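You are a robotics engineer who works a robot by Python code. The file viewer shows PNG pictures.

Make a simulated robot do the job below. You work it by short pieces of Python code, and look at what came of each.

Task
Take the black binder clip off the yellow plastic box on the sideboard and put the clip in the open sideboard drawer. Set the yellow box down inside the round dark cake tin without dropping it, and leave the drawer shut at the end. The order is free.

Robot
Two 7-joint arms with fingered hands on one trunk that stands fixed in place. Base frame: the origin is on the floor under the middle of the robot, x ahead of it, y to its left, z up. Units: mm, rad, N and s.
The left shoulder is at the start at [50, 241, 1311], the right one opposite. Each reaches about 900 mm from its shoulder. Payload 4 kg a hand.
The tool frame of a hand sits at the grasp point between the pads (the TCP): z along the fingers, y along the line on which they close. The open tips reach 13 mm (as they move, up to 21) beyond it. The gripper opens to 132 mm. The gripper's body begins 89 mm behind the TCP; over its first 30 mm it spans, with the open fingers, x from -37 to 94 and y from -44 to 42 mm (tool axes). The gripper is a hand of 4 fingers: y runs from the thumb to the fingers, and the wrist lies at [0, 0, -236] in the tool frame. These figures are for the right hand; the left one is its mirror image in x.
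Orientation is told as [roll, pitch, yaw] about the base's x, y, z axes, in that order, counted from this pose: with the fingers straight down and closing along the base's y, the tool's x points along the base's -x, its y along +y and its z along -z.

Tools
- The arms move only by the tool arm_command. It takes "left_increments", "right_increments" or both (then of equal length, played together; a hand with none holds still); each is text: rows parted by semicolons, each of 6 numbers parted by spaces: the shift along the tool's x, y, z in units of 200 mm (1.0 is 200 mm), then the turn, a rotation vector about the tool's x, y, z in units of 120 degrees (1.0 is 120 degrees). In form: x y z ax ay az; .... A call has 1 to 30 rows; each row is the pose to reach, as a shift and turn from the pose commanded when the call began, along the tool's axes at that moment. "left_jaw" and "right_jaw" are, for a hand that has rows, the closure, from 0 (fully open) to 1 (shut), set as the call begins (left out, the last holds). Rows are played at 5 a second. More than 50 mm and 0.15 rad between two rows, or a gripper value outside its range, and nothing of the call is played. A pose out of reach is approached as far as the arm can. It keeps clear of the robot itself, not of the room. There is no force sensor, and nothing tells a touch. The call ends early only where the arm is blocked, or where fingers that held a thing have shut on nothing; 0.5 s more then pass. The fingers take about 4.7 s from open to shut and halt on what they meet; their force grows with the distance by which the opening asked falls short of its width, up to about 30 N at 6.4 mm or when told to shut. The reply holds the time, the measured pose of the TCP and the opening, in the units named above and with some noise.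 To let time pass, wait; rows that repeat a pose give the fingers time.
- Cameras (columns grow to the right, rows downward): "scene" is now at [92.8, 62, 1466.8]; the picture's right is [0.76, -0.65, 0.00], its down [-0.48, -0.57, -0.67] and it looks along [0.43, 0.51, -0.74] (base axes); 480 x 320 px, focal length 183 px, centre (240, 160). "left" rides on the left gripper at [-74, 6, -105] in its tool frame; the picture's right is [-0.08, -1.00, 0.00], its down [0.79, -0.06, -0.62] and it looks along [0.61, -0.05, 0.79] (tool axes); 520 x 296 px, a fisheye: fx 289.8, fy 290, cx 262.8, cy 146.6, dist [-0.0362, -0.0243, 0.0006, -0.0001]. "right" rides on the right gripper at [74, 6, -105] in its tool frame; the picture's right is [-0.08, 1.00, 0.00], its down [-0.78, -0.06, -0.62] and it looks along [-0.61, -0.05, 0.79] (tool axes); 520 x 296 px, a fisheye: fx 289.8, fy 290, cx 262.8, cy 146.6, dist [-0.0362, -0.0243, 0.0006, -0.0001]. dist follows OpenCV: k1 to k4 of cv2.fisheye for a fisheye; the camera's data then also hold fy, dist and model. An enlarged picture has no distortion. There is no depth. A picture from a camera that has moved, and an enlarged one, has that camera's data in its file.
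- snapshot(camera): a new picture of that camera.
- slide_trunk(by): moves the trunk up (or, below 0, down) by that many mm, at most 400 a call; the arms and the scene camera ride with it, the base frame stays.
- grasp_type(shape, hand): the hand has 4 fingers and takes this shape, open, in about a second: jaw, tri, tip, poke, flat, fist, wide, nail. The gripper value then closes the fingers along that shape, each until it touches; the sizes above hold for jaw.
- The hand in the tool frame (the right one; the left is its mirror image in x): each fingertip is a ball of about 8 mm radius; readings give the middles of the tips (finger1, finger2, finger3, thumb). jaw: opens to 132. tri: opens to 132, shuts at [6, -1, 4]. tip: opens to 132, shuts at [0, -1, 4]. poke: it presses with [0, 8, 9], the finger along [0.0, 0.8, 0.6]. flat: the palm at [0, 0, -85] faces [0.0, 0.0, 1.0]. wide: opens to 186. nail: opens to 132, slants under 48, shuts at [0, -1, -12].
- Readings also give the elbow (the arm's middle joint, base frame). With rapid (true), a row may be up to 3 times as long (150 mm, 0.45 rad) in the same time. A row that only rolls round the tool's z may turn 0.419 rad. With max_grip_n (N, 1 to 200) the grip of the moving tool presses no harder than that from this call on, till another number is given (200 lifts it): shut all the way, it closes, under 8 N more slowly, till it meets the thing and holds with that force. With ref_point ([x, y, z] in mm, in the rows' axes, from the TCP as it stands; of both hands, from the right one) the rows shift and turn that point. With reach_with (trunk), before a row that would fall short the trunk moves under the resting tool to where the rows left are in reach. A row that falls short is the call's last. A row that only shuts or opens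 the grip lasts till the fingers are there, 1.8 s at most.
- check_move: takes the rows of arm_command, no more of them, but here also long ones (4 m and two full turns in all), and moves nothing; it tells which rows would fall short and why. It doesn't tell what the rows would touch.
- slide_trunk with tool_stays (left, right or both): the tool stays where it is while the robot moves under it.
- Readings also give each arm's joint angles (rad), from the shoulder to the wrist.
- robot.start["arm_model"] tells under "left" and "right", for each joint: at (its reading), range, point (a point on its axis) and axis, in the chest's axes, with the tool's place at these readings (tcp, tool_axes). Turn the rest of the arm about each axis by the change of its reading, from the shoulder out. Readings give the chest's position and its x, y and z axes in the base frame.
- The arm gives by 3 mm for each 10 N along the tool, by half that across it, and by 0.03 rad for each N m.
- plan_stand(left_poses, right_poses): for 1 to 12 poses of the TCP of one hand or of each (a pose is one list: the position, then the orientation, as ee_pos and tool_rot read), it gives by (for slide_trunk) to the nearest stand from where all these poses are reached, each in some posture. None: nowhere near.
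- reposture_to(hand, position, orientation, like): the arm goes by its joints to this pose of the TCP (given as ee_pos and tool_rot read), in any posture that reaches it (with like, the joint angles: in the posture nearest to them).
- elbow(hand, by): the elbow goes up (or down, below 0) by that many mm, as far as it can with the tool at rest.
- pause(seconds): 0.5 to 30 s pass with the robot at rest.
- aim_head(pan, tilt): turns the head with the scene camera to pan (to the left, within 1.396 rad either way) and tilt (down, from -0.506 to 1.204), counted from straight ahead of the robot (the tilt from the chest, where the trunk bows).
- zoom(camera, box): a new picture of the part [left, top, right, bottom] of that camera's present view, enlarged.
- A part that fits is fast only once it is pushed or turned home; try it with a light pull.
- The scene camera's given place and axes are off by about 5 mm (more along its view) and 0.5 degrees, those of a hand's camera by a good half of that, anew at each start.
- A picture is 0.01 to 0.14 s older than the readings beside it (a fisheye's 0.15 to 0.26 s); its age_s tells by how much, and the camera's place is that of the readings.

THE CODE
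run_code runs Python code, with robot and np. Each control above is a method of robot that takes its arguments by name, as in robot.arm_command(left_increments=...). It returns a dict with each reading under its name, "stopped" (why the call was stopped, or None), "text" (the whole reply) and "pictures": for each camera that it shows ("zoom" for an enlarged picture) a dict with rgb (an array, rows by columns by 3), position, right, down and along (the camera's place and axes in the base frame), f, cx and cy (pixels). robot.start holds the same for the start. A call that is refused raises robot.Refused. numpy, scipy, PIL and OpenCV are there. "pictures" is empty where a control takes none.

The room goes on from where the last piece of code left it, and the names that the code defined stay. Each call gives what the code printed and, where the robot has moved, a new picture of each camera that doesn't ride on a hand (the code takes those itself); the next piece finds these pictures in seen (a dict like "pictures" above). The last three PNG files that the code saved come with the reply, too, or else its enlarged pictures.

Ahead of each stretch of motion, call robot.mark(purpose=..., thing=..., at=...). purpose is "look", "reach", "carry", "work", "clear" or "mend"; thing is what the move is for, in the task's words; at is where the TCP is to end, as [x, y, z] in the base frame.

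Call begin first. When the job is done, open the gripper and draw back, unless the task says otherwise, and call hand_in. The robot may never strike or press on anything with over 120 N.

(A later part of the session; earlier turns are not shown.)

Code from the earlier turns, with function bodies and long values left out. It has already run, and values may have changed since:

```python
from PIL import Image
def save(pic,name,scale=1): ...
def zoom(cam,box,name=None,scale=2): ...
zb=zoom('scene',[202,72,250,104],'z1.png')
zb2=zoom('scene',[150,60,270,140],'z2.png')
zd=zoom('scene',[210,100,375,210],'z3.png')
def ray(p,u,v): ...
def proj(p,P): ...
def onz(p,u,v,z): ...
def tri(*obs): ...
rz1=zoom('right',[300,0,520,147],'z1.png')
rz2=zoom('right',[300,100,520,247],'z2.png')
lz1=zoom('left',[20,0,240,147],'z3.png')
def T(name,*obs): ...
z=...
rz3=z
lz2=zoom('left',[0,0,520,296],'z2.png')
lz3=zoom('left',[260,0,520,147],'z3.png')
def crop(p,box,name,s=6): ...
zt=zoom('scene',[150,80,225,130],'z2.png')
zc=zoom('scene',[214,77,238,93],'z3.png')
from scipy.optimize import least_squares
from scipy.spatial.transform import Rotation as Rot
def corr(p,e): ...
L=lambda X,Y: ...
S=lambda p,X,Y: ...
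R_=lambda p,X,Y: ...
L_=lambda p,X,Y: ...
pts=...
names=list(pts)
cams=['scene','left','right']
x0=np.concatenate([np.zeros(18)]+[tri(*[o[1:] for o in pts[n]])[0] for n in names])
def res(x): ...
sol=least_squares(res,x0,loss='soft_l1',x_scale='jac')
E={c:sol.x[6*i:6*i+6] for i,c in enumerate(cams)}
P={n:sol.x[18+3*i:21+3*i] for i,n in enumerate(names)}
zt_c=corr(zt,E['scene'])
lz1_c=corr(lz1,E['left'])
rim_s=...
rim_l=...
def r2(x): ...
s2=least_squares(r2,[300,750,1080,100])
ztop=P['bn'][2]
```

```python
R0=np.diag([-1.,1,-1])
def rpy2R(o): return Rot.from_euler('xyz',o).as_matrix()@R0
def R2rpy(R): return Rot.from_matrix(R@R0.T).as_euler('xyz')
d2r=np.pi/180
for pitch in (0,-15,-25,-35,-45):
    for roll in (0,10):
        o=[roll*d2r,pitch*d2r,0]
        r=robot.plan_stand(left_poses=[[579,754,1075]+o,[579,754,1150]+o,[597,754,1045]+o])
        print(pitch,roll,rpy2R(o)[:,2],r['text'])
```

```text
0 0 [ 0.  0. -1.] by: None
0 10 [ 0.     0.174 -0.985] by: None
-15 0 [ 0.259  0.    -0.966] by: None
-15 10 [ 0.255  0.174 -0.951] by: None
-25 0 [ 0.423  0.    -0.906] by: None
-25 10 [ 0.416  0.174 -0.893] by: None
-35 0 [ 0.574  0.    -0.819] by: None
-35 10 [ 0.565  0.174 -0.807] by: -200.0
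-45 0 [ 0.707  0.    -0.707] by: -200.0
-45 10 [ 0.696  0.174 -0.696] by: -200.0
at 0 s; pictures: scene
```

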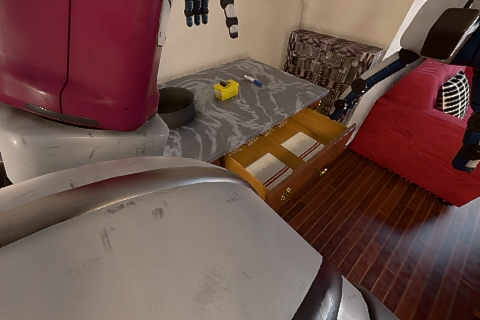

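```python
cmd={'left':(np.array([395.3,508.6,1360.6]),rpy2R([0,0,0])),'right':(np.array([381.5,76,1314.]),rpy2R([0,0,0]))}
def rows(hand,poses,base=None):
    p0,Rr=base or cmd[hand]; out=[]
    for p,R in poses:
        d=Rr.T@(np.array(p,float)-p0)/200; a=Rot.from_matrix(Rr.T@R).as_rotvec()/(120*d2r)
        out.append(' '.join('%.5f'%v for v in list(d)+list(a)))
    return '; '.join(out)
def O(r,p,y): return rpy2R(np.array([r,p,y])*d2r)
for o in [(0,-25,0),(0,-35,0),(0,-40,0),(0,-45,0),(10,-30,0),(15,-25,0),(20,-20,0)]:
    for p in ([579,754,1075],[597,754,1040]):
        r=robot.check_move(left_increments=rows('left',[(p,O(*o))]))
        print(o,p,r['text'])
```

```text
(0, -25, 0) [579, 754, 1075] left hand would fall short: row 1 (row 1: the arm is stretched; short by 7.0 mm and 0.0 rad; the last pose is in reach with the trunk moved by -100.0 mm; with reach_with the robot looks for a place from which the rows are in reach)
left fingertips at the last pose, as now bent (base frame): [[602.0, 828.0, 1080.0], [581.0, 828.0, 1071.0], [560.0, 828.0, 1061.0], [580.0, 678.0, 1071.0]]
(0, -25, 0) [597, 754, 1040] left hand would fall short: row 1 (row 1: the arm is stretched; short by 29.0 mm and 0.017 rad; the last pose is in reach with the trunk moved by -150.0 mm; with reach_with the robot looks for a place from which the rows are in reach)
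left fingertips at the last pose, as now bent (base frame): [[620.0, 828.0, 1045.0], [599.0, 828.0, 1036.0], [578.0, 828.0, 1026.0], [598.0, 678.0, 1036.0]]
(0, -35, 0) [579, 754, 1075] every row is in reach
left fingertips at the last pose, as now bent (base frame): [[601.0, 828.0, 1084.0], [582.0, 828.0, 1071.0], [563.0, 828.0, 1058.0], [581.0, 678.0, 1072.0]]
(0, -35, 0) [597, 754, 1040] every row is in reach
left fingertips at the last pose, as now bent (base frame): [[619.0, 828.0, 1049.0], [600.0, 828.0, 1036.0], [581.0, 828.0, 1023.0], [599.0, 678.0, 1037.0]]
(0, -40, 0) [579, 754, 1075] every row is in reach
left fingertips at the last pose, as now bent (base frame): [[600.0, 828.0, 1086.0], [582.0, 828.0, 1071.0], [564.0, 828.0, 1056.0], [581.0, 678.0, 1072.0]]
(0, -40, 0) [597, 754, 1040] every row is in reach
left fingertips at the last pose, as now bent (base frame): [[618.0, 828.0, 1051.0], [600.0, 828.0, 1036.0], [582.0, 828.0, 1021.0], [599.0, 678.0, 1037.0]]
(0, -45, 0) [579, 754, 1075] every row is in reach
left fingertips at the last pose, as now bent (base frame): [[599.0, 828.0, 1088.0], [582.0, 828.0, 1072.0], [566.0, 828.0, 1055.0], [582.0, 678.0, 1072.0]]
(0, -45, 0) [597, 754, 1040] every row is in reach
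left fingertips at the last pose, as now bent (base frame): [[617.0, 828.0, 1053.0], [600.0, 828.0, 1037.0], [584.0, 828.0, 1020.0], [600.0, 678.0, 1037.0]]
(10, -30, 0) [579, 754, 1075] every row is in reach
left fingertips at the last pose, as now bent (base frame): [[595.0, 828.0, 1093.0], [575.0, 828.0, 1082.0], [555.0, 828.0, 1070.0], [587.0, 680.0, 1060.0]]
(10, -30, 0) [597, 754, 1040] every row is in reach
left fingertips at the last pose, as now bent (base frame): [[613.0, 828.0, 1058.0], [593.0, 828.0, 1047.0], [573.0, 828.0, 1035.0], [605.0, 680.0, 1025.0]]
(15, -25, 0) [579, 754, 1075] every row is in reach
left fingertips at the last pose, as now bent (base frame): [[594.0, 827.0, 1098.0], [573.0, 827.0, 1088.0], [552.0, 827.0, 1078.0], [589.0, 682.0, 1054.0]]
(15, -25, 0) [597, 754, 1040] every row is in reach
left fingertips at the last pose, as now bent (base frame): [[612.0, 827.0, 1063.0], [591.0, 827.0, 1053.0], [570.0, 827.0, 1043.0], [607.0, 682.0, 1019.0]]
(20, -20, 0) [579, 754, 1075] every row is in reach
left fingertips at the last pose, as now bent (base frame): [[593.0, 825.0, 1102.0], [572.0, 825.0, 1094.0], [550.0, 825.0, 1087.0], [589.0, 684.0, 1047.0]]
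(20, -20, 0) [597, 754, 1040] every row is in reach
left fingertips at the last pose, as now bent (base frame): [[611.0, 825.0, 1067.0], [590.0, 825.0, 1059.0], [568.0, 825.0, 1052.0], [607.0, 684.0, 1012.0]]
at 0 s; pictures: scene
```

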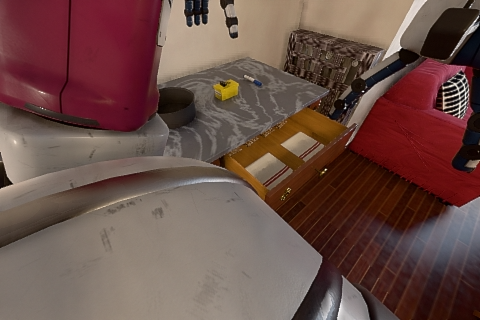

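```python
import re
def cm(hand,p,R):
    t=robot.check_move(**{hand+'_increments':rows(hand,[(p,R)])})['text'].split('\n')[0]
    m=re.search(r'trunk moved by (-?[\d.]+)',t)
    return 'ok' if 'every row' in t else (m.group(1) if m else 'no'), t
for wz in (1250,1100,950):
    print(wz,[(x,cm('left',[x+236*np.sin(45*d2r),300,wz-236*np.cos(45*d2r)],O(0,-45,0))[0]) for x in range(680,941,20)])
```

```text
1250 [(680, 'ok'), (700, 'ok'), (720, '-100.0'), (740, '-250.0'), (760, '-200.0'), (780, '-250.0'), (800, '-300.0'), (820, 'no'), (840, 'no'), (860, 'no'), (880, 'no'), (900, 'no'), (920, 'no'), (940, 'no')]
1100 [(680, 'ok'), (700, '-150.0'), (720, '-200.0'), (740, '-250.0'), (760, '-250.0'), (780, '-300.0'), (800, '-300.0'), (820, '-250.0'), (840, '-300.0'), (860, 'no'), (880, 'no'), (900, 'no'), (920, 'no'), (940, 'no')]
950 [(680, '-200.0'), (700, '-200.0'), (720, '-250.0'), (740, '-250.0'), (760, '-250.0'), (780, '-300.0'), (800, '-300.0'), (820, '-300.0'), (840, '-300.0'), (860, 'no'), (880, 'no'), (900, 'no'), (920, 'no'), (940, 'no')]
at 0 s; pictures: scene
```

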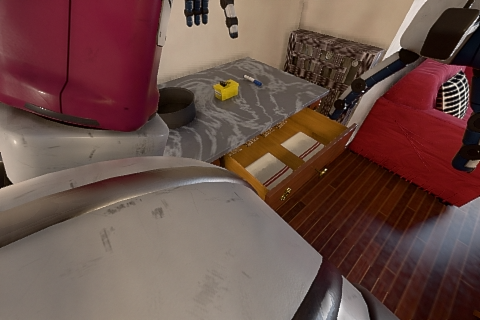

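```python
robot.mark(purpose='reach',thing='black binder clip',at=[577,754,1075])
r=robot.slide_trunk(by=-150); print(r['text'])
r=robot.grasp_type(shape='tip',hand='left'); print(r['text'])
last=r
l1=robot.snapshot(camera='left')['pictures']['left']; save(l1,'l.png',2)
```

```text
time: 2.4
left_ee_pos: [392.8, 508.7, 1212.4]
left_tool_rot: [-0.003, -0.005, 0.0]
left_finger_gap: 131.7
left_shape: jaw
left_fingertips: [[-23.5, 74.2, 5.8], [0.0, 74.0, 5.1], [23.6, 74.2, 4.4], [0.7, -75.8, 4.4]]
left_joint angles: [2.962, -0.063, -0.988, 1.625, 0.321, -1.388, 0.555]
left_elbow: [217.2, 244.1, 1479.8]
right_ee_pos: [379.6, 76.0, 1166.7]
right_tool_rot: [0.0, -0.002, 0.0]
right_finger_gap: 132.0
right_shape: jaw
right_fingertips: [[23.6, 74.2, 4.7], [-0.2, 73.5, 5.7], [-22.8, 74.2, 5.2], [-0.5, -75.1, 3.5]]
right_joint angles: [2.922, -0.059, 1.019, 1.639, -0.302, -1.264, -0.482]
right_elbow: [228.8, -194.3, 1470.2]
trunk travel left (down, up): [-172.0, 180.0]
chest position: [69.0, 0.0, 1161.2]
chest axes: [[0.9883, 0.0, -0.1523], [0.0, 1.0, -0.0001], [0.1523, 0.0001, 0.9883]]
head pan, tilt: [0.869, 0.836]
time: 3.3
left_ee_pos: [394.3, 508.7, 1211.8]
left_tool_rot: [-0.002, -0.002, -0.001]
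left_finger_gap: 131.8
left_shape: tip
left_fingertips: [[-23.1, 98.9, -9.4], [0.0, 74.0, 5.1], [23.5, 99.2, -8.9], [0.6, -75.8, 2.7]]
left_joint angles: [2.96, -0.061, -0.988, 1.623, 0.321, -1.388, 0.555]
left_elbow: [219.4, 244.1, 1477.9]
right_ee_pos: [381.5, 75.3, 1165.0]
right_tool_rot: [0.0, 0.001, -0.001]
right_finger_gap: 132.0
right_shape: jaw
right_fingertips: [[23.6, 74.2, 4.7], [-0.2, 73.5, 5.7], [-22.8, 74.2, 5.2], [-0.5, -75.1, 3.5]]
right_joint angles: [2.922, -0.059, 1.021, 1.642, -0.304, -1.262, -0.48]
right_elbow: [229.9, -193.2, 1469.2]
trunk travel left (down, up): [-172.0, 180.0]
chest position: [71.2, -0.0, 1160.9]
chest axes: [[0.9881, 0.0, -0.154], [0.0, 1.0, 0.0], [0.154, 0.0, 0.9881]]
head pan, tilt: [0.869, 0.836]
at 3 s; pictures: scene, l.png
```

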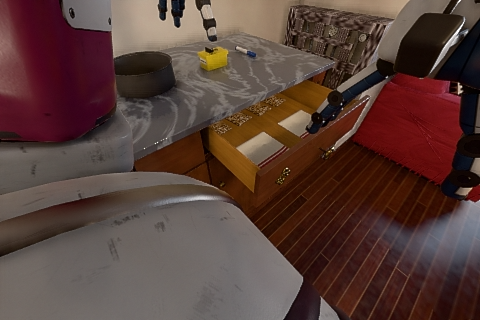

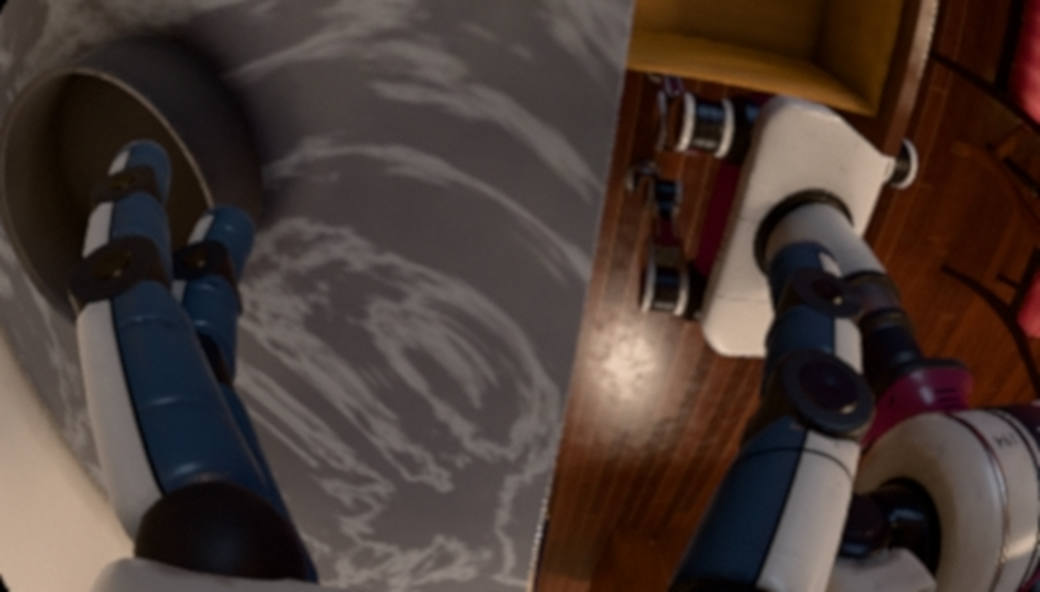

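```python
from scipy.spatial.transform import Slerp
from scipy.ndimage import gaussian_filter1d
cmd={'left':(np.array([395.0,508.7,1211.2]),O(0,0,0)),'right':(np.array([381.5,75.7,1165.]),O(0,0,0))}
def path(hand,wps,step=36,astep=0.11,blend=15,nmin=2):
    W=[cmd[hand]]+[(np.array(p,float),R) for p,R in wps]
    seg=[max(np.linalg.norm(b[0]-a[0]),Rot.from_matrix(a[1].T@b[1]).magnitude()*step/astep,1e-3) for a,b in zip(W,W[1:])]
    s=np.concatenate([[0],np.cumsum(seg)]); N=600; g=np.linspace(0,s[-1],N)
    Rb=W[0][1]
    X=np.array([list(p)+list(Rot.from_matrix(Rb.T@R).as_rotvec()) for p,R in W])
    Y=np.array([np.interp(g,s,X[:,i]) for i in range(6)]).T
    if len(wps)>1 and blend:
        Z=np.concatenate([2*Y[0]-Y[:0:-1],Y,2*Y[-1]-Y[-2::-1]])
        Y=gaussian_filter1d(Z,blend/(g[1]-g[0]),axis=0,mode='nearest')[N-1:2*N-1]
    n=max(nmin,int(np.ceil(s[-1]/step+1.6)))
    w=np.minimum(1,np.minimum(np.arange(n)+0.9,np.arange(n)[::-1]+0.7)/2.1); t=np.cumsum(w)/w.sum()*s[-1]
    out=[]
    for ti in t:
        y=np.array([np.interp(ti,g,Y[:,i]) for i in range(6)]); out.append((y[:3],Rb@Rot.from_rotvec(y[3:]).as_matrix()))
    out[-1]=W[-1]
    return out
def show(r,hand):
    print('stopped:',r['stopped']); 
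    for l in r['text'].split('\n'):
        if not l.startswith(('right' if hand=='left' else 'left','head','chest axes','trunk')): print(l)
def go(hand,wps,jaw=None,check=True,extra={},**kw):
    global last
    ps=path(hand,wps,**kw); a={hand+'_increments':rows(hand,ps)}
    if check:
        t=robot.check_move(**a)['text']
        if 'every row is in reach' not in t: print('NOT MOVED',t); return None
    if jaw is not None: a[hand+'_jaw']=jaw
    r=robot.arm_command(**a,**extra); last=r
    if r['stopped'] is None: cmd[hand]=ps[-1]
    else: cmd[hand]=(np.array(r[hand+'_ee_pos']),rpy2R(r[hand+'_tool_rot']))
    print(len(ps),'rows; cmd',cmd[hand][0],R2rpy(cmd[hand][1])); show(r,hand); return r
sd2=zoom('scene',[120,60,390,240],'z3.png')
RG=O(0,-28,0)
r=go('left',[([546,754,1130],RG)],jaw=0.55)
l2=robot.snapshot(camera='left')['pictures']['left']; save(l2,'l.png',2)
lz4=zoom('left',[160,20,360,220],'z1.png')
```

```text
10 rows; cmd [ 546.  754. 1130.] [ 0.    -0.489  0.   ]
stopped: None
time: 5.8
left_ee_pos: [546.4, 754.4, 1129.0]
left_tool_rot: [0.004, -0.488, -0.004]
left_finger_gap: 59.7
left_shape: tip
left_fingertips: [[-23.5, 102.7, -12.3], [-0.1, 37.2, 4.6], [22.1, 102.8, -12.5], [0.2, -39.6, 4.1]]
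left_joint angles: [2.506, 0.679, -0.965, 0.661, 0.784, -1.316, 0.405]
left_elbow: [279.7, 476.6, 1320.8]
left joints allow a turn about the tool's z of: [3.665, -2.618]
chest position: [71.3, -0.2, 1160.7]
at 6 s; pictures: scene, z3.png, l.png, z1.png
```

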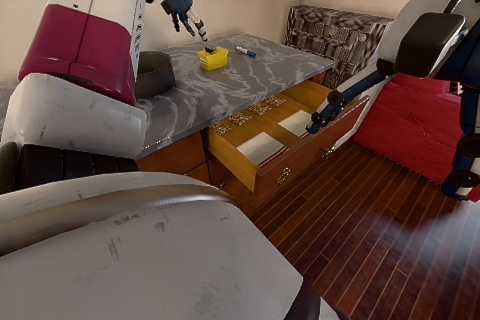

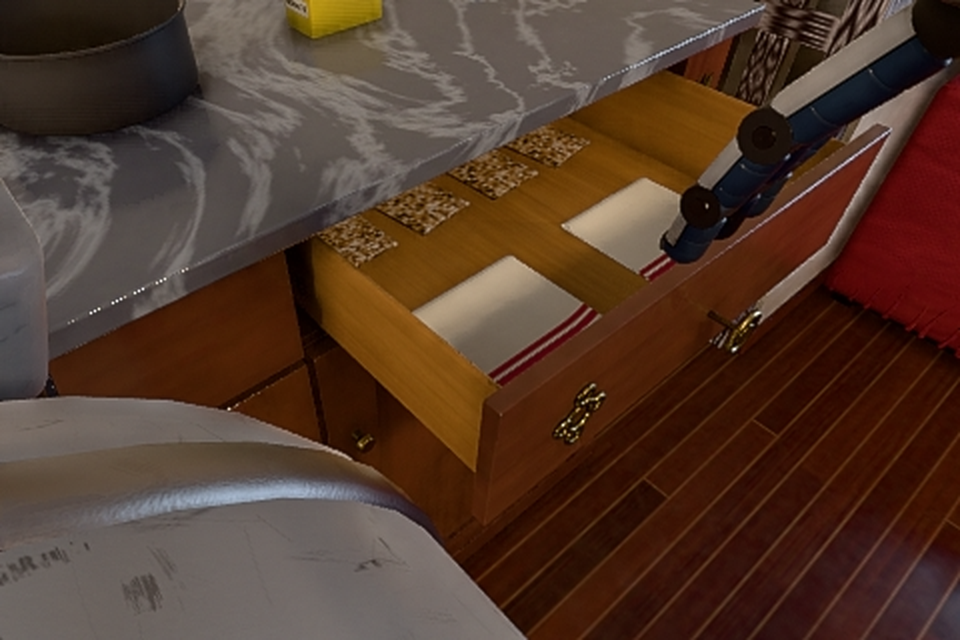

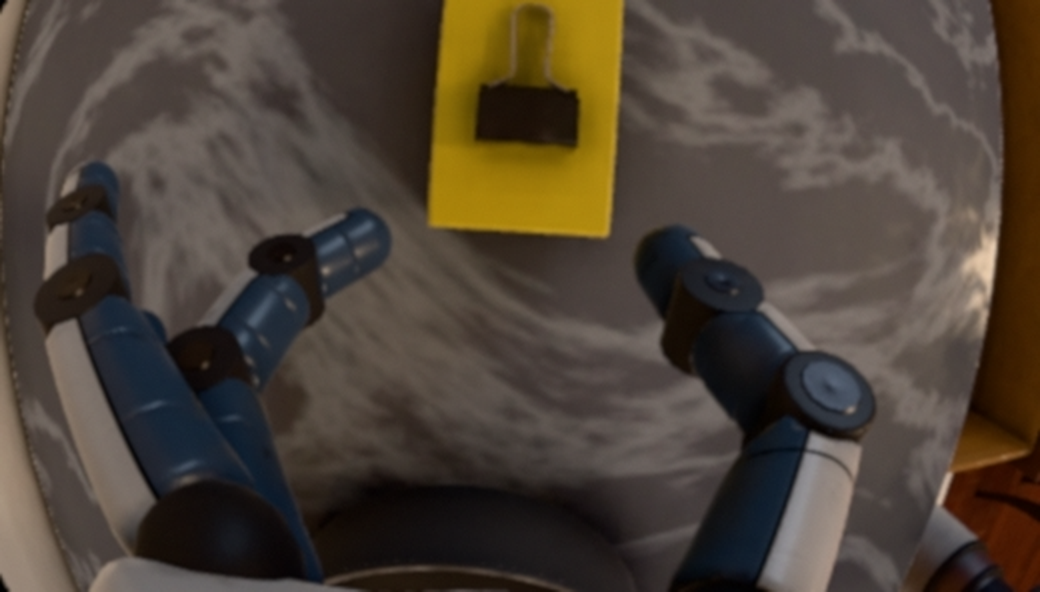

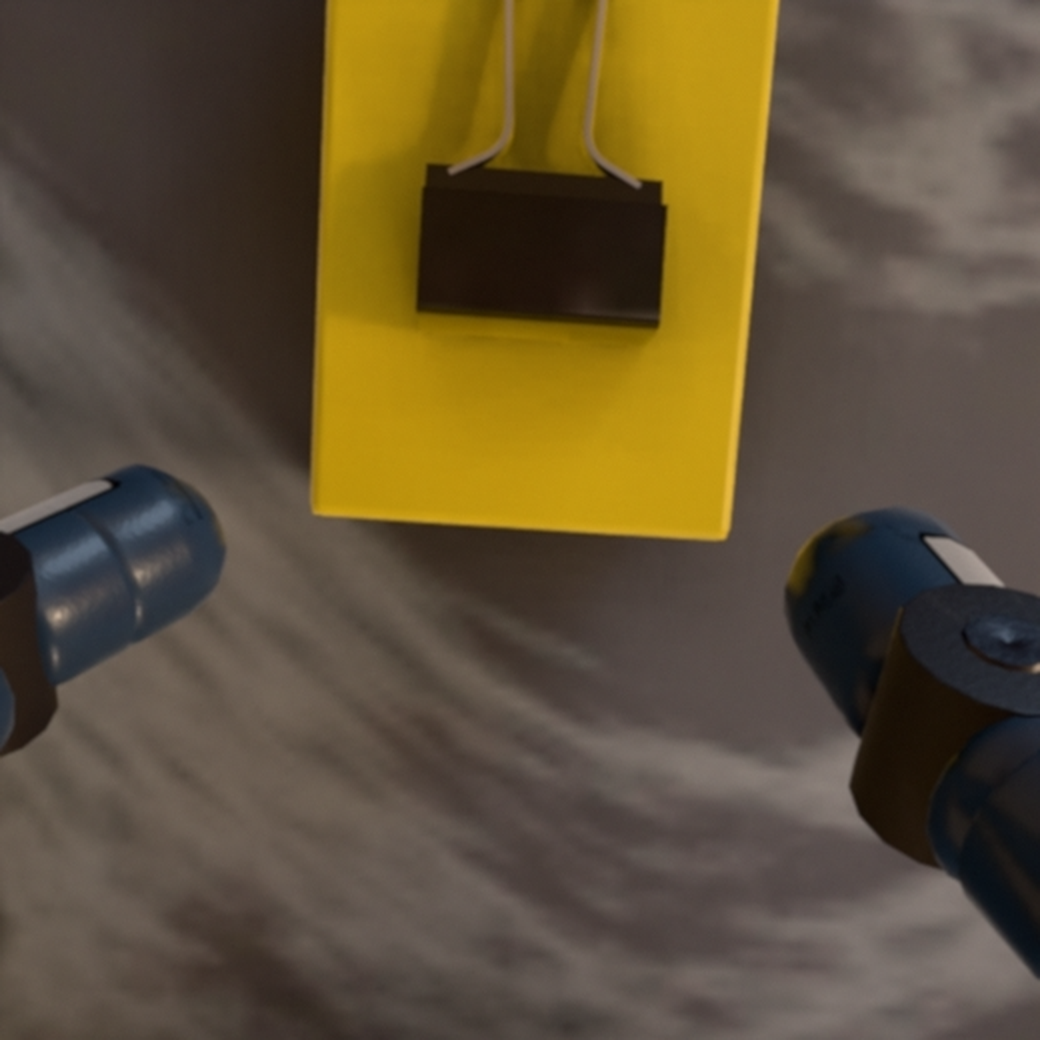

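```python
lz5=zoom('left',[170,0,370,100],'z1.png')
sz5=zoom('scene',[170,20,248,72],'z2.png')
rz5=zoom('right',[330,0,520,200],'z3.png')
def tips(r,hand):
    p=np.array(r[hand+'_ee_pos']);R=rpy2R(r[hand+'_tool_rot']); return np.array([p+R@np.array(t) for t in r[hand+'_fingertips']])
tp=tips(last,'left');print(tp); last5=last
for nm,p,c in (('lz4',lz4,'left'),('lz5',lz5,'left'),('sz5',sz5,'scene')):
    print(nm,{n:(2*proj(corr(p,E[c]),P[n])).round(0).tolist() for n in ('ll','ln','lr','lf','ct','ctf','ctip','bn')})
    print('  tips',[(2*proj(corr(p,E[c]),t)).round(0).tolist() for t in tp[[1,3]]],[(2*proj(p,t)).round(0).tolist() for t in tp[[1,3]]])
```

```text
[[ 561.608  856.99  1151.245]
 [ 548.724  791.609 1125.115]
 [ 521.237  857.251 1130.042]
 [ 548.062  714.81  1125.145]]
lz4 {'ll': [317.0, 529.0], 'ln': [733.0, 545.0], 'lr': [809.0, -232.0], 'lf': [348.0, -275.0], 'ct': [659.0, 331.0], 'ctf': [435.0, 321.0], 'ctip': [654.0, 192.0], 'bn': [670.0, 509.0]}
  tips [[169.0, 514.0], [932.0, 567.0]] [[158.0, 552.0], [924.0, 607.0]]
lz5 {'ll': [266.0, 872.0], 'ln': [669.0, 887.0], 'lr': [743.0, 135.0], 'lf': [296.0, 94.0], 'ct': [597.0, 681.0], 'ctf': [381.0, 671.0], 'ctip': [592.0, 546.0], 'bn': [608.0, 853.0]}
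  tips [[123.0, 857.0], [862.0, 909.0]] [[113.0, 894.0], [854.0, 948.0]]
sz5 {'ll': [336.0, 402.0], 'ln': [446.0, 455.0], 'lr': [717.0, 380.0], 'lf': [606.0, 333.0], 'ct': [488.0, 360.0], 'ctf': [434.0, 337.0], 'ctip': [541.0, 384.0], 'bn': [468.0, 625.0]}
  tips [[305.0, 160.0], [442.0, 216.0]] [[315.0, 153.0], [453.0, 210.0]]
at 6 s; pictures: z1.png, z2.png, z3.png
```

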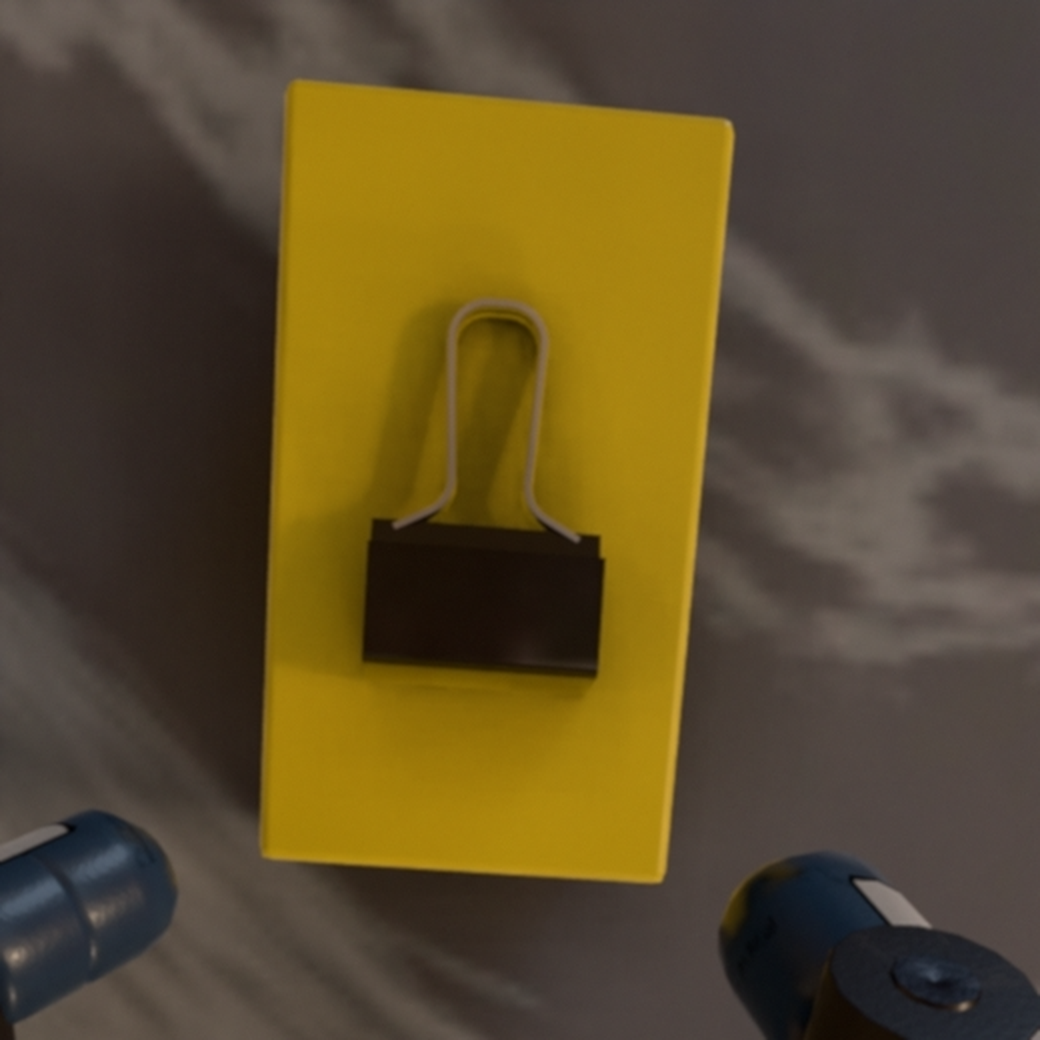

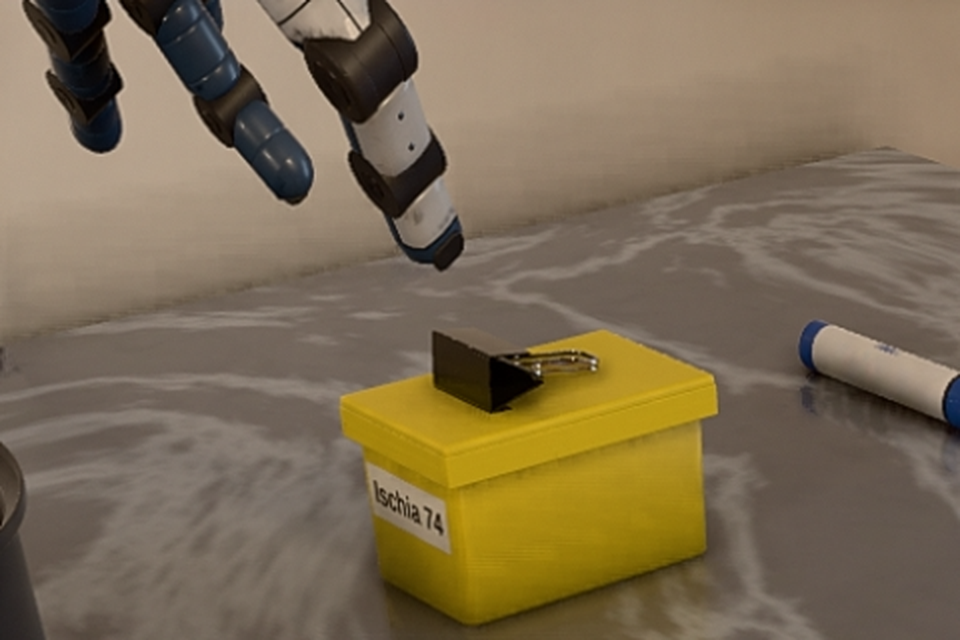

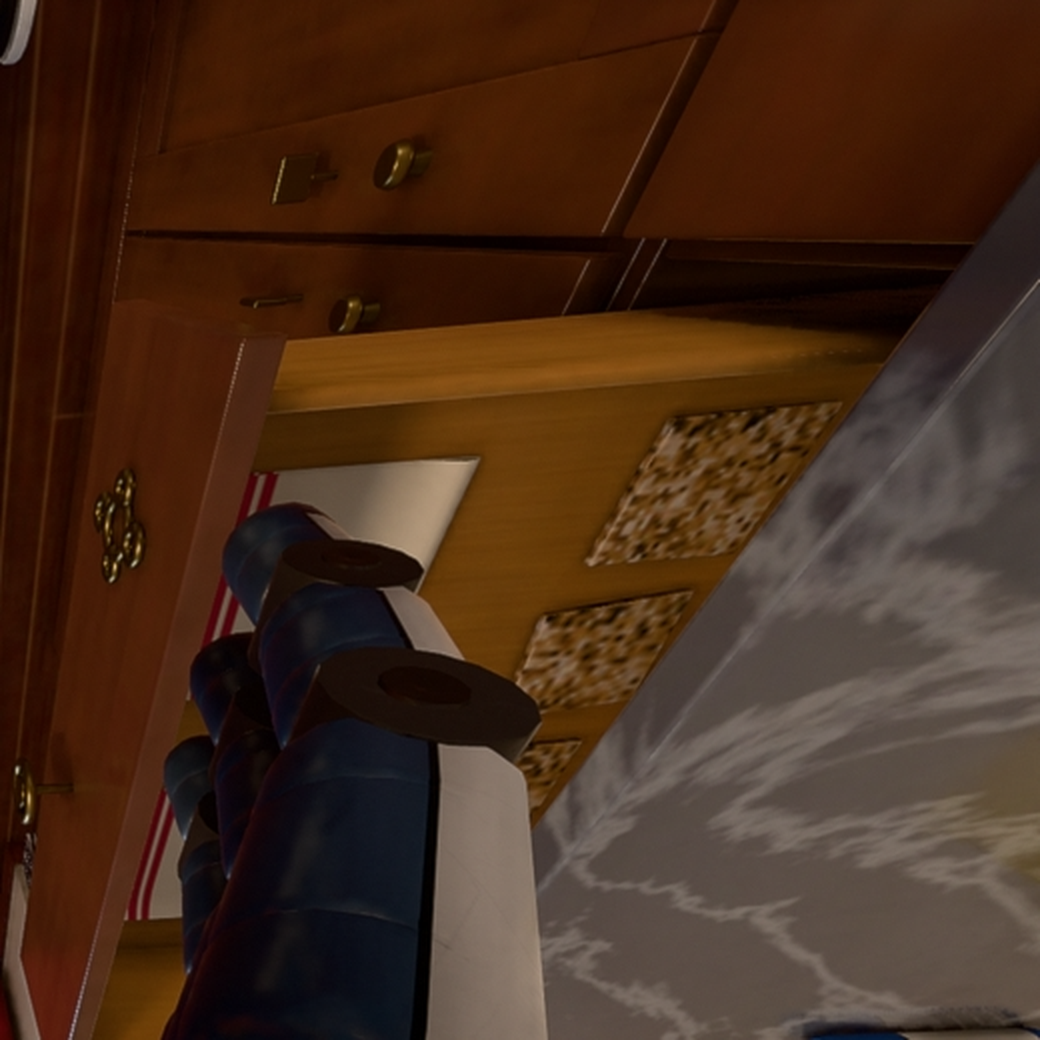

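```python
add={'ll':[L_(lz5,262,857),S(sz5,341,398)],'ln':[L_(lz5,664,882),S(sz5,447,452)],'lr':[L_(lz5,733,120),S(sz5,715,376)],'lf':[L_(lz5,289,79),S(sz5,604,330)],
'ct':[L_(lz5,597,675),S(sz5,491,357)],'ctf':[L_(lz5,363,659),S(sz5,433,332)],'ctip':[L_(lz5,599,536),S(sz5,543,379)],'cb':[S(sz5,491,413)],'ch':[L_(lz5,498,302)],
'bn':[S(sz5,471,625)],'br':[S(sz5,706,550)],
'fno':[S(sd2,499,413),R_(rz5,244,338)],'fni':[S(sd2,484,401),R_(rz5,286,335)],'ffo':[S(sd2,891,130)],'ffi':[S(sd2,877,123)],
'knob':[S(sd2,743,331),R_(rz5,25,795)],'kb':[S(sd2,710,314),R_(rz5,72,789)],'orn':[S(sd2,580,413),R_(rz5,120,526)],
'tw':[S(sd2,412,312),R_(rz5,481,457)],'co':[S(sd2,398,244),R_(rz5,585,565)],
'adj':[S(sd2,304,357),R_(rz5,623,236),R_(rz3,122,382),R_(rz1,467,344)],
'fb':[S(sd2,485,525),R_(rz5,113,302),R_(rz1,113,392)],
}
for k,v in add.items(): pts[k]=pts.get(k,[])+v
known=[(tp[1],S(sz5,289,177)),(tp[3],S(sz5,433,236)),(tp[2],S(sz5,99,130)),(tp[1],L_(lz4,150,540)),(tp[3],L_(lz4,900,612))]
def bundle(wk=1.5):
    global names
    names=list(pts)
    key=lambda c,p:(c,)+tuple(np.round(p['position']/40).astype(int))
    allp=[(c,p) for n in names for c,p,u,v in pts[n]]
    V=[]
    def vi(c,p):
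        for i,(c2,q) in enumerate(V):
            if c2==c and np.linalg.norm(q-p['position'])<8: return i
        V.append((c,p['position'])); return len(V)-1
    for c,p in allp: vi(c,p)
    nv=len(V); o0=18+6*nv
    x0=np.concatenate([np.zeros(o0)]+[tri(*[o[1:] for o in pts[n]])[0] for n in names])
    def res(x):
        E={c:x[6*i:6*i+6] for i,c in enumerate(cams)}; P={n:x[o0+3*i:o0+3+3*i] for i,n in enumerate(names)}
        r=[]
        for c in cams:
            s=1 if c=='scene' else .6
            r+=list(E[c][:3]/(4*s))+list(E[c][3:]/(0.007*s))
        for i in range(nv): r+=list(x[18+6*i:21+6*i]/0.6)+list(x[21+6*i:24+6*i]/0.002)
        cache={}
        def cc(c,p):
            if id(p) not in cache:
                i=vi(c,p); cache[id(p)]=corr(p,E[c]+x[18+6*i:24+6*i])
            return cache[id(p)]
        for n in names:
            for c,p,u,v in pts[n]:
                o,d=ray(cc(c,p),u,v); w=P[n]-o
                r+=list((w-d*(d@w))/(0.3+np.linalg.norm(w)*0.7/p['f']))
        for Q,(c,p,u,v) in known:
            o,d=ray(cc(c,p),u,v); w=Q-o; r+=list((w-d*(d@w))/wk)
        for a,b in [('bn','br'),('lr','lf'),('lr','ll'),('lr','ln'),('lr','cb'),('fno','ffo'),('fni','ffi'),('fno','fni'),('st1','st2'),('st1','st3'),('ct','ctf'),('adj','fb')]:
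            r.append((P[a][2]-P[b][2])/0.7)
        r.append((P['fb'][1]-P['fno'][1])/0.7)
        return np.array(r)
    sol=least_squares(res,x0,loss='soft_l1',x_scale='jac',max_nfev=25)
    E={c:sol.x[6*i:6*i+6] for i,c in enumerate(cams)}; P={n:sol.x[o0+3*i:o0+3+3*i] for i,n in enumerate(names)}
    print(sol.cost,E); print(sol.fun[-28:-13]*wk)
    return E,P
E1,P1=bundle(20); E,P=bundle(1.2)
for n in names: print(n,P[n].round(1),P1[n].round(1))
```

```text
18.220502380043126 {'scene': array([ 0.227, -1.368,  0.622,  0.003,  0.003,  0.001]), 'left': array([ 0.181,  4.407, -1.092,  0.   , -0.003,  0.001]), 'right': array([-0.127, -0.066,  1.424, -0.   , -0.001, -0.002])}
[ 5.067 -2.086  2.448  3.264 -1.085  3.019  5.682 -2.03   2.46   3.285
 -1.035 -0.578  5.175 -1.736 -0.042]
22.43021355402594 {'scene': array([ 1.781, -2.989,  1.656,  0.005,  0.005,  0.004]), 'left': array([ 1.925,  0.995, -3.631,  0.001, -0.005,  0.001]), 'right': array([ 0.091,  2.164,  2.542, -0.001, -0.001,  0.001])}
[ 0.787 -0.404  0.087 -0.669  0.628  0.757  1.073 -0.486  0.044 -0.724
 -0.317 -0.011  1.14   0.188 -0.191]
bn [ 551.8  725.2 1012.4] [ 547.5  726.3 1010. ]
br [ 648.9  724.6 1012.4] [ 644.7  725.9 1010.1]
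lr [ 654.6  722.4 1065.7] [ 650.4  723.7 1063.5]
lf [ 654.8  783.7 1065.8] [ 650.5  785.1 1063.6]
ll [ 549.2  783.5 1065.9] [ 544.8  784.8 1063.6]
ln [ 549.3  722.3 1065.5] [ 545.   723.5 1063.3]
cb [ 577.7  739.1 1066. ] [ 573.5  740.4 1063.7]
ct [ 577.9  737.  1082.7] [ 573.6  738.3 1080.4]
ctf [ 577.5  768.8 1082.7] [ 573.2  770.1 1080.4]
ctip [ 597.3  737.3 1072.6] [ 593.   738.6 1070.4]
ch [ 627.8  753.4 1069.4] [ 623.5  754.7 1067.2]
fno [355.2 227.4 978.2] [351.6 226.8 977.9]
fni [355.5 241.7 978.1] [351.9 241.1 977.8]
ffo [918.2 225.6 978.2] [913.1 226.5 977.9]
ffi [920.3 241.2 978.1] [915.2 242.  977.8]
knob [639.5 191.  896. ] [635.6 191.2 895.5]
kb [643.7 225.9 888.4] [639.8 226.  887.8]
orn [447.8 221.9 905.5] [444.2 221.6 905.1]
tw [441.8 433.  861.9] [437.7 432.6 860.8]
st1 [592.2 327.  858.8] [588.2 326.9 858.1]
st2 [592.1 314.6 858.8] [588.1 314.4 858.1]
st3 [679.  322.4 858.7] [674.8 322.5 858. ]
co [516.2 537.7 852.2] [511.9 537.7 850.7]
pc [ 807.6  716.9 1016.1] [ 803.9  718.9 1013.4]
adj [347.3 480.2 827.7] [343.  479.2 827. ]
fb [355.7 227.2 827.7] [352.2 226.6 827. ]
at 6 s; pictures: none, as the robot has not moved
```

```python
robot.mark(purpose='reach',thing='black binder clip',at=[582,754,1080])
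r=go('left',[([582,753.6,1080.3],RG)],jaw=0.65,step=22)
lz6=zoom('left',[160,20,360,220],'z1.png')
sz6=zoom('scene',[188,34,236,66],'z2.png')
print(tips(last,'left'))
```

```text
5 rows; cmd [ 582.   753.6 1080.3] [ 0.    -0.489  0.   ]
stopped: None
time: 7.2
left_ee_pos: [582.8, 752.8, 1079.4]
left_tool_rot: [0.006, -0.488, -0.004]
left_finger_gap: 46.0
left_shape: tip
left_fingertips: [[-23.5, 102.7, -12.3], [0.3, 31.0, 4.7], [22.1, 102.8, -12.5], [0.0, -32.5, 3.5]]
left_joint angles: [2.335, 0.721, -0.855, 0.55, 0.817, -1.271, 0.45]
left_elbow: [299.1, 483.9, 1279.9]
left joints allow a turn about the tool's z of: [3.665, -2.618]
chest position: [71.5, -0.1, 1160.7]
[[ 597.911  855.365 1101.827]
 [ 584.776  783.82  1075.272]
 [ 557.541  855.625 1080.624]
 [ 584.402  720.315 1076.136]]
at 7 s; pictures: scene, z1.png, z2.png
```

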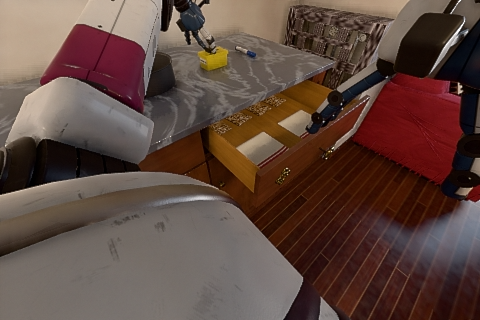

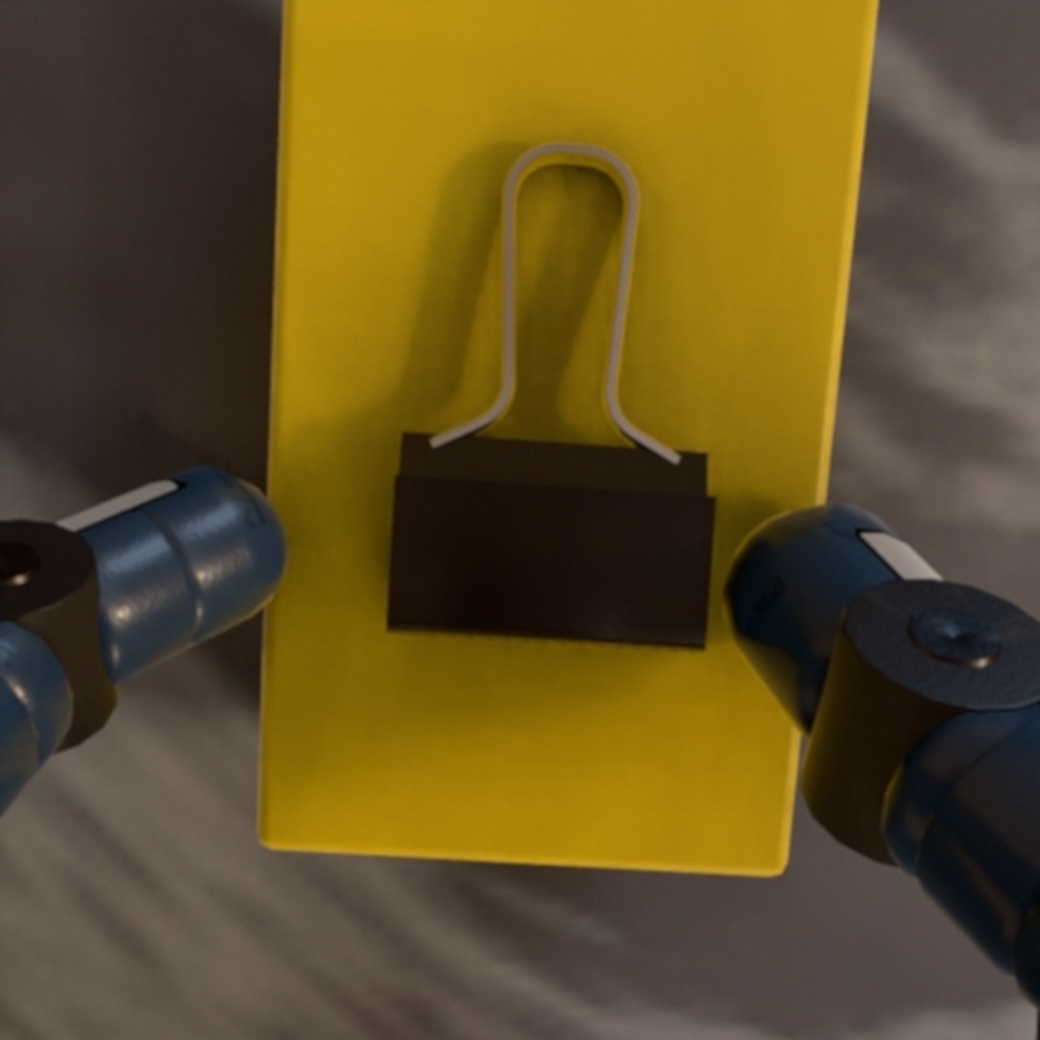

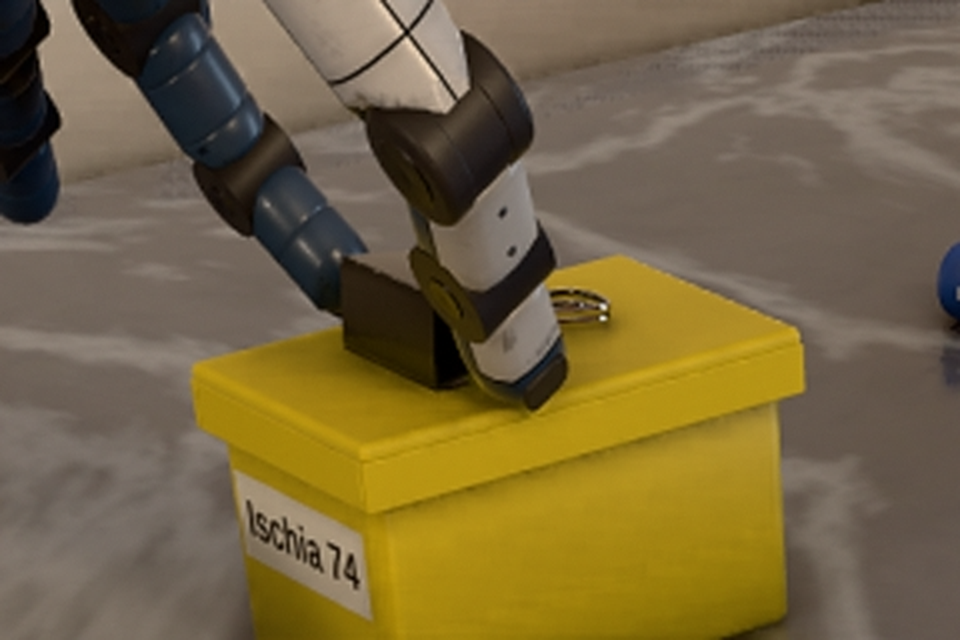

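```python
for nm,a,b in (('ll',(262,857),(258,848)),('ln',(664,882),(785,877)),('ct',(597,675),(705,648)),('ctf',(363,659),(388,630))):
    print(nm,tri((corr(lz5,E['left']),a[0]/2,a[1]/2),(corr(lz6,E['left']),b[0]/2,b[1]/2)), onz(corr(lz6,E['left']),b[0]/2,b[1]/2,P[nm][2]))
r=go('left',[([582,751.0,1080.0],RG)],jaw=1.0,nmin=4,extra=dict(max_grip_n=10))
lz7=zoom('left',[160,20,360,220],'z1.png')
sz7=zoom('scene',[188,34,236,66],'z2.png')
print(tips(last,'left'))
```

```text
ll (array([ 548.322,  783.914, 1056.964]), [1.1, 1.1]) [ 551.186  781.345 1065.922]
ln (array([ 548.987,  720.851, 1059.875]), [0.8, 0.8]) [ 551.01   721.405 1065.498]
ct (array([ 578.364,  735.747, 1076.388]), [1.0, 1.0]) [ 579.515  735.817 1082.692]
ctf (array([ 578.163,  768.45 , 1074.376]), [1.1, 1.1]) [ 579.387  766.69  1082.716]
4 rows; cmd [ 582.  751. 1080.] [ 0.    -0.489  0.   ]
stopped: None
time: 9.1
left_ee_pos: [582.8, 751.4, 1079.9]
left_tool_rot: [0.006, -0.488, -0.004]
left_finger_gap: 39.9
left_shape: tip
left_fingertips: [[-23.1, 80.0, 3.0], [0.5, 27.2, 6.1], [23.6, 79.1, 3.2], [0.2, -30.1, 4.2]]
left_joint angles: [2.353, 0.707, -0.86, 0.586, 0.815, -1.255, 0.438]
left_elbow: [302.4, 482.0, 1287.3]
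left joints allow a turn about the tool's z of: [3.665, -2.618]
chest position: [71.5, -0.1, 1160.7]
[[ 604.705  831.33  1088.505]
 [ 585.251  778.627 1074.422]
 [ 563.549  830.595 1066.428]
 [ 584.557  721.318 1075.937]]
at 9 s; pictures: scene, z1.png, z2.png
```

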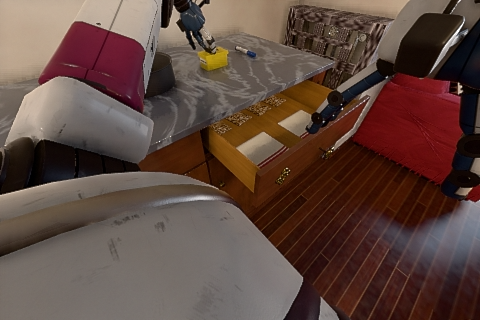

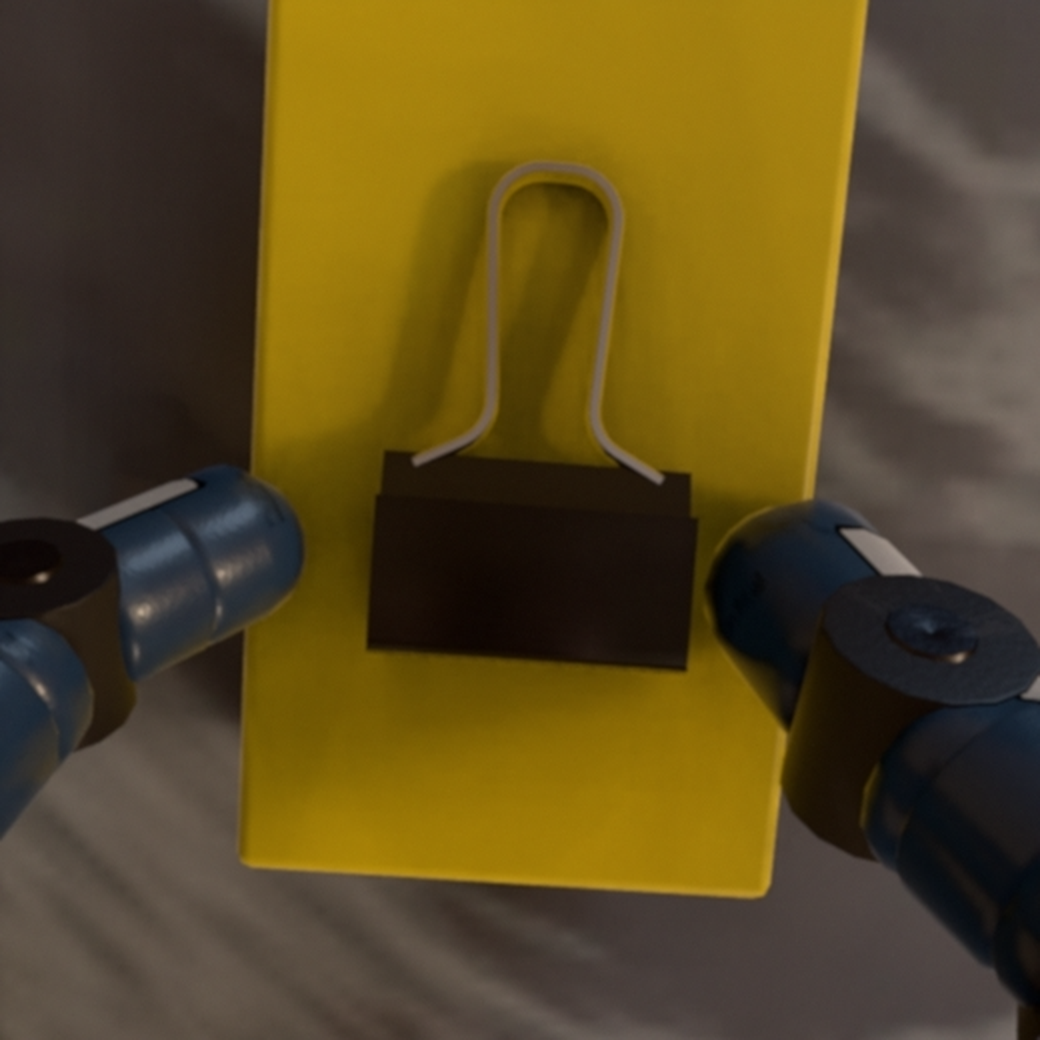

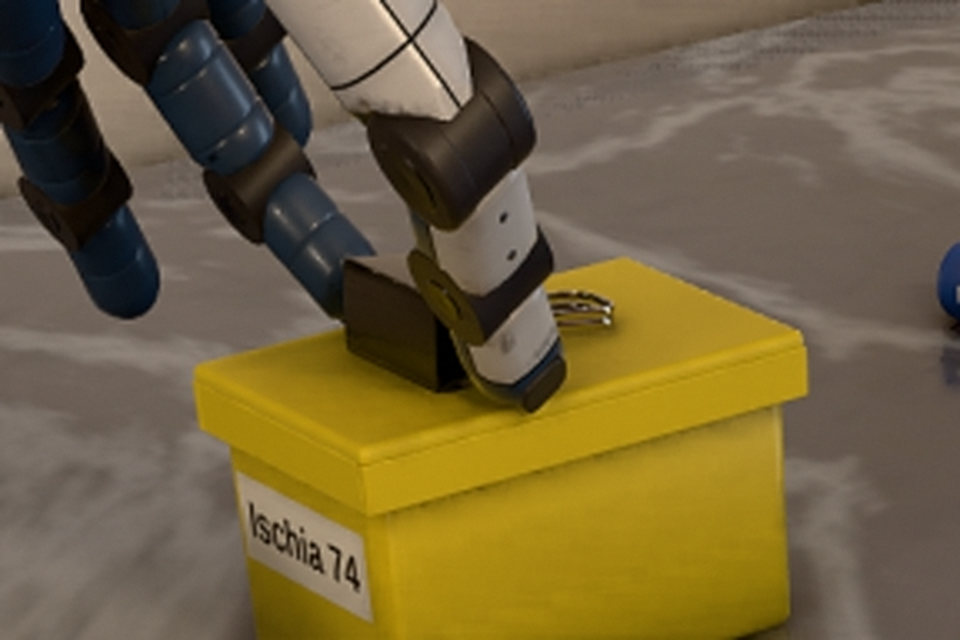

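```python
r=robot.snapshot(camera='left'); print(r['text']); save(r['pictures']['left'],'l.png',2)
lz8=zoom('left',[160,20,360,220],'z1.png')
sz8=zoom('scene',[200,42,224,58],'z2.png')
```

```text
taken
at 9 s; pictures: l.png, z1.png, z2.png
```

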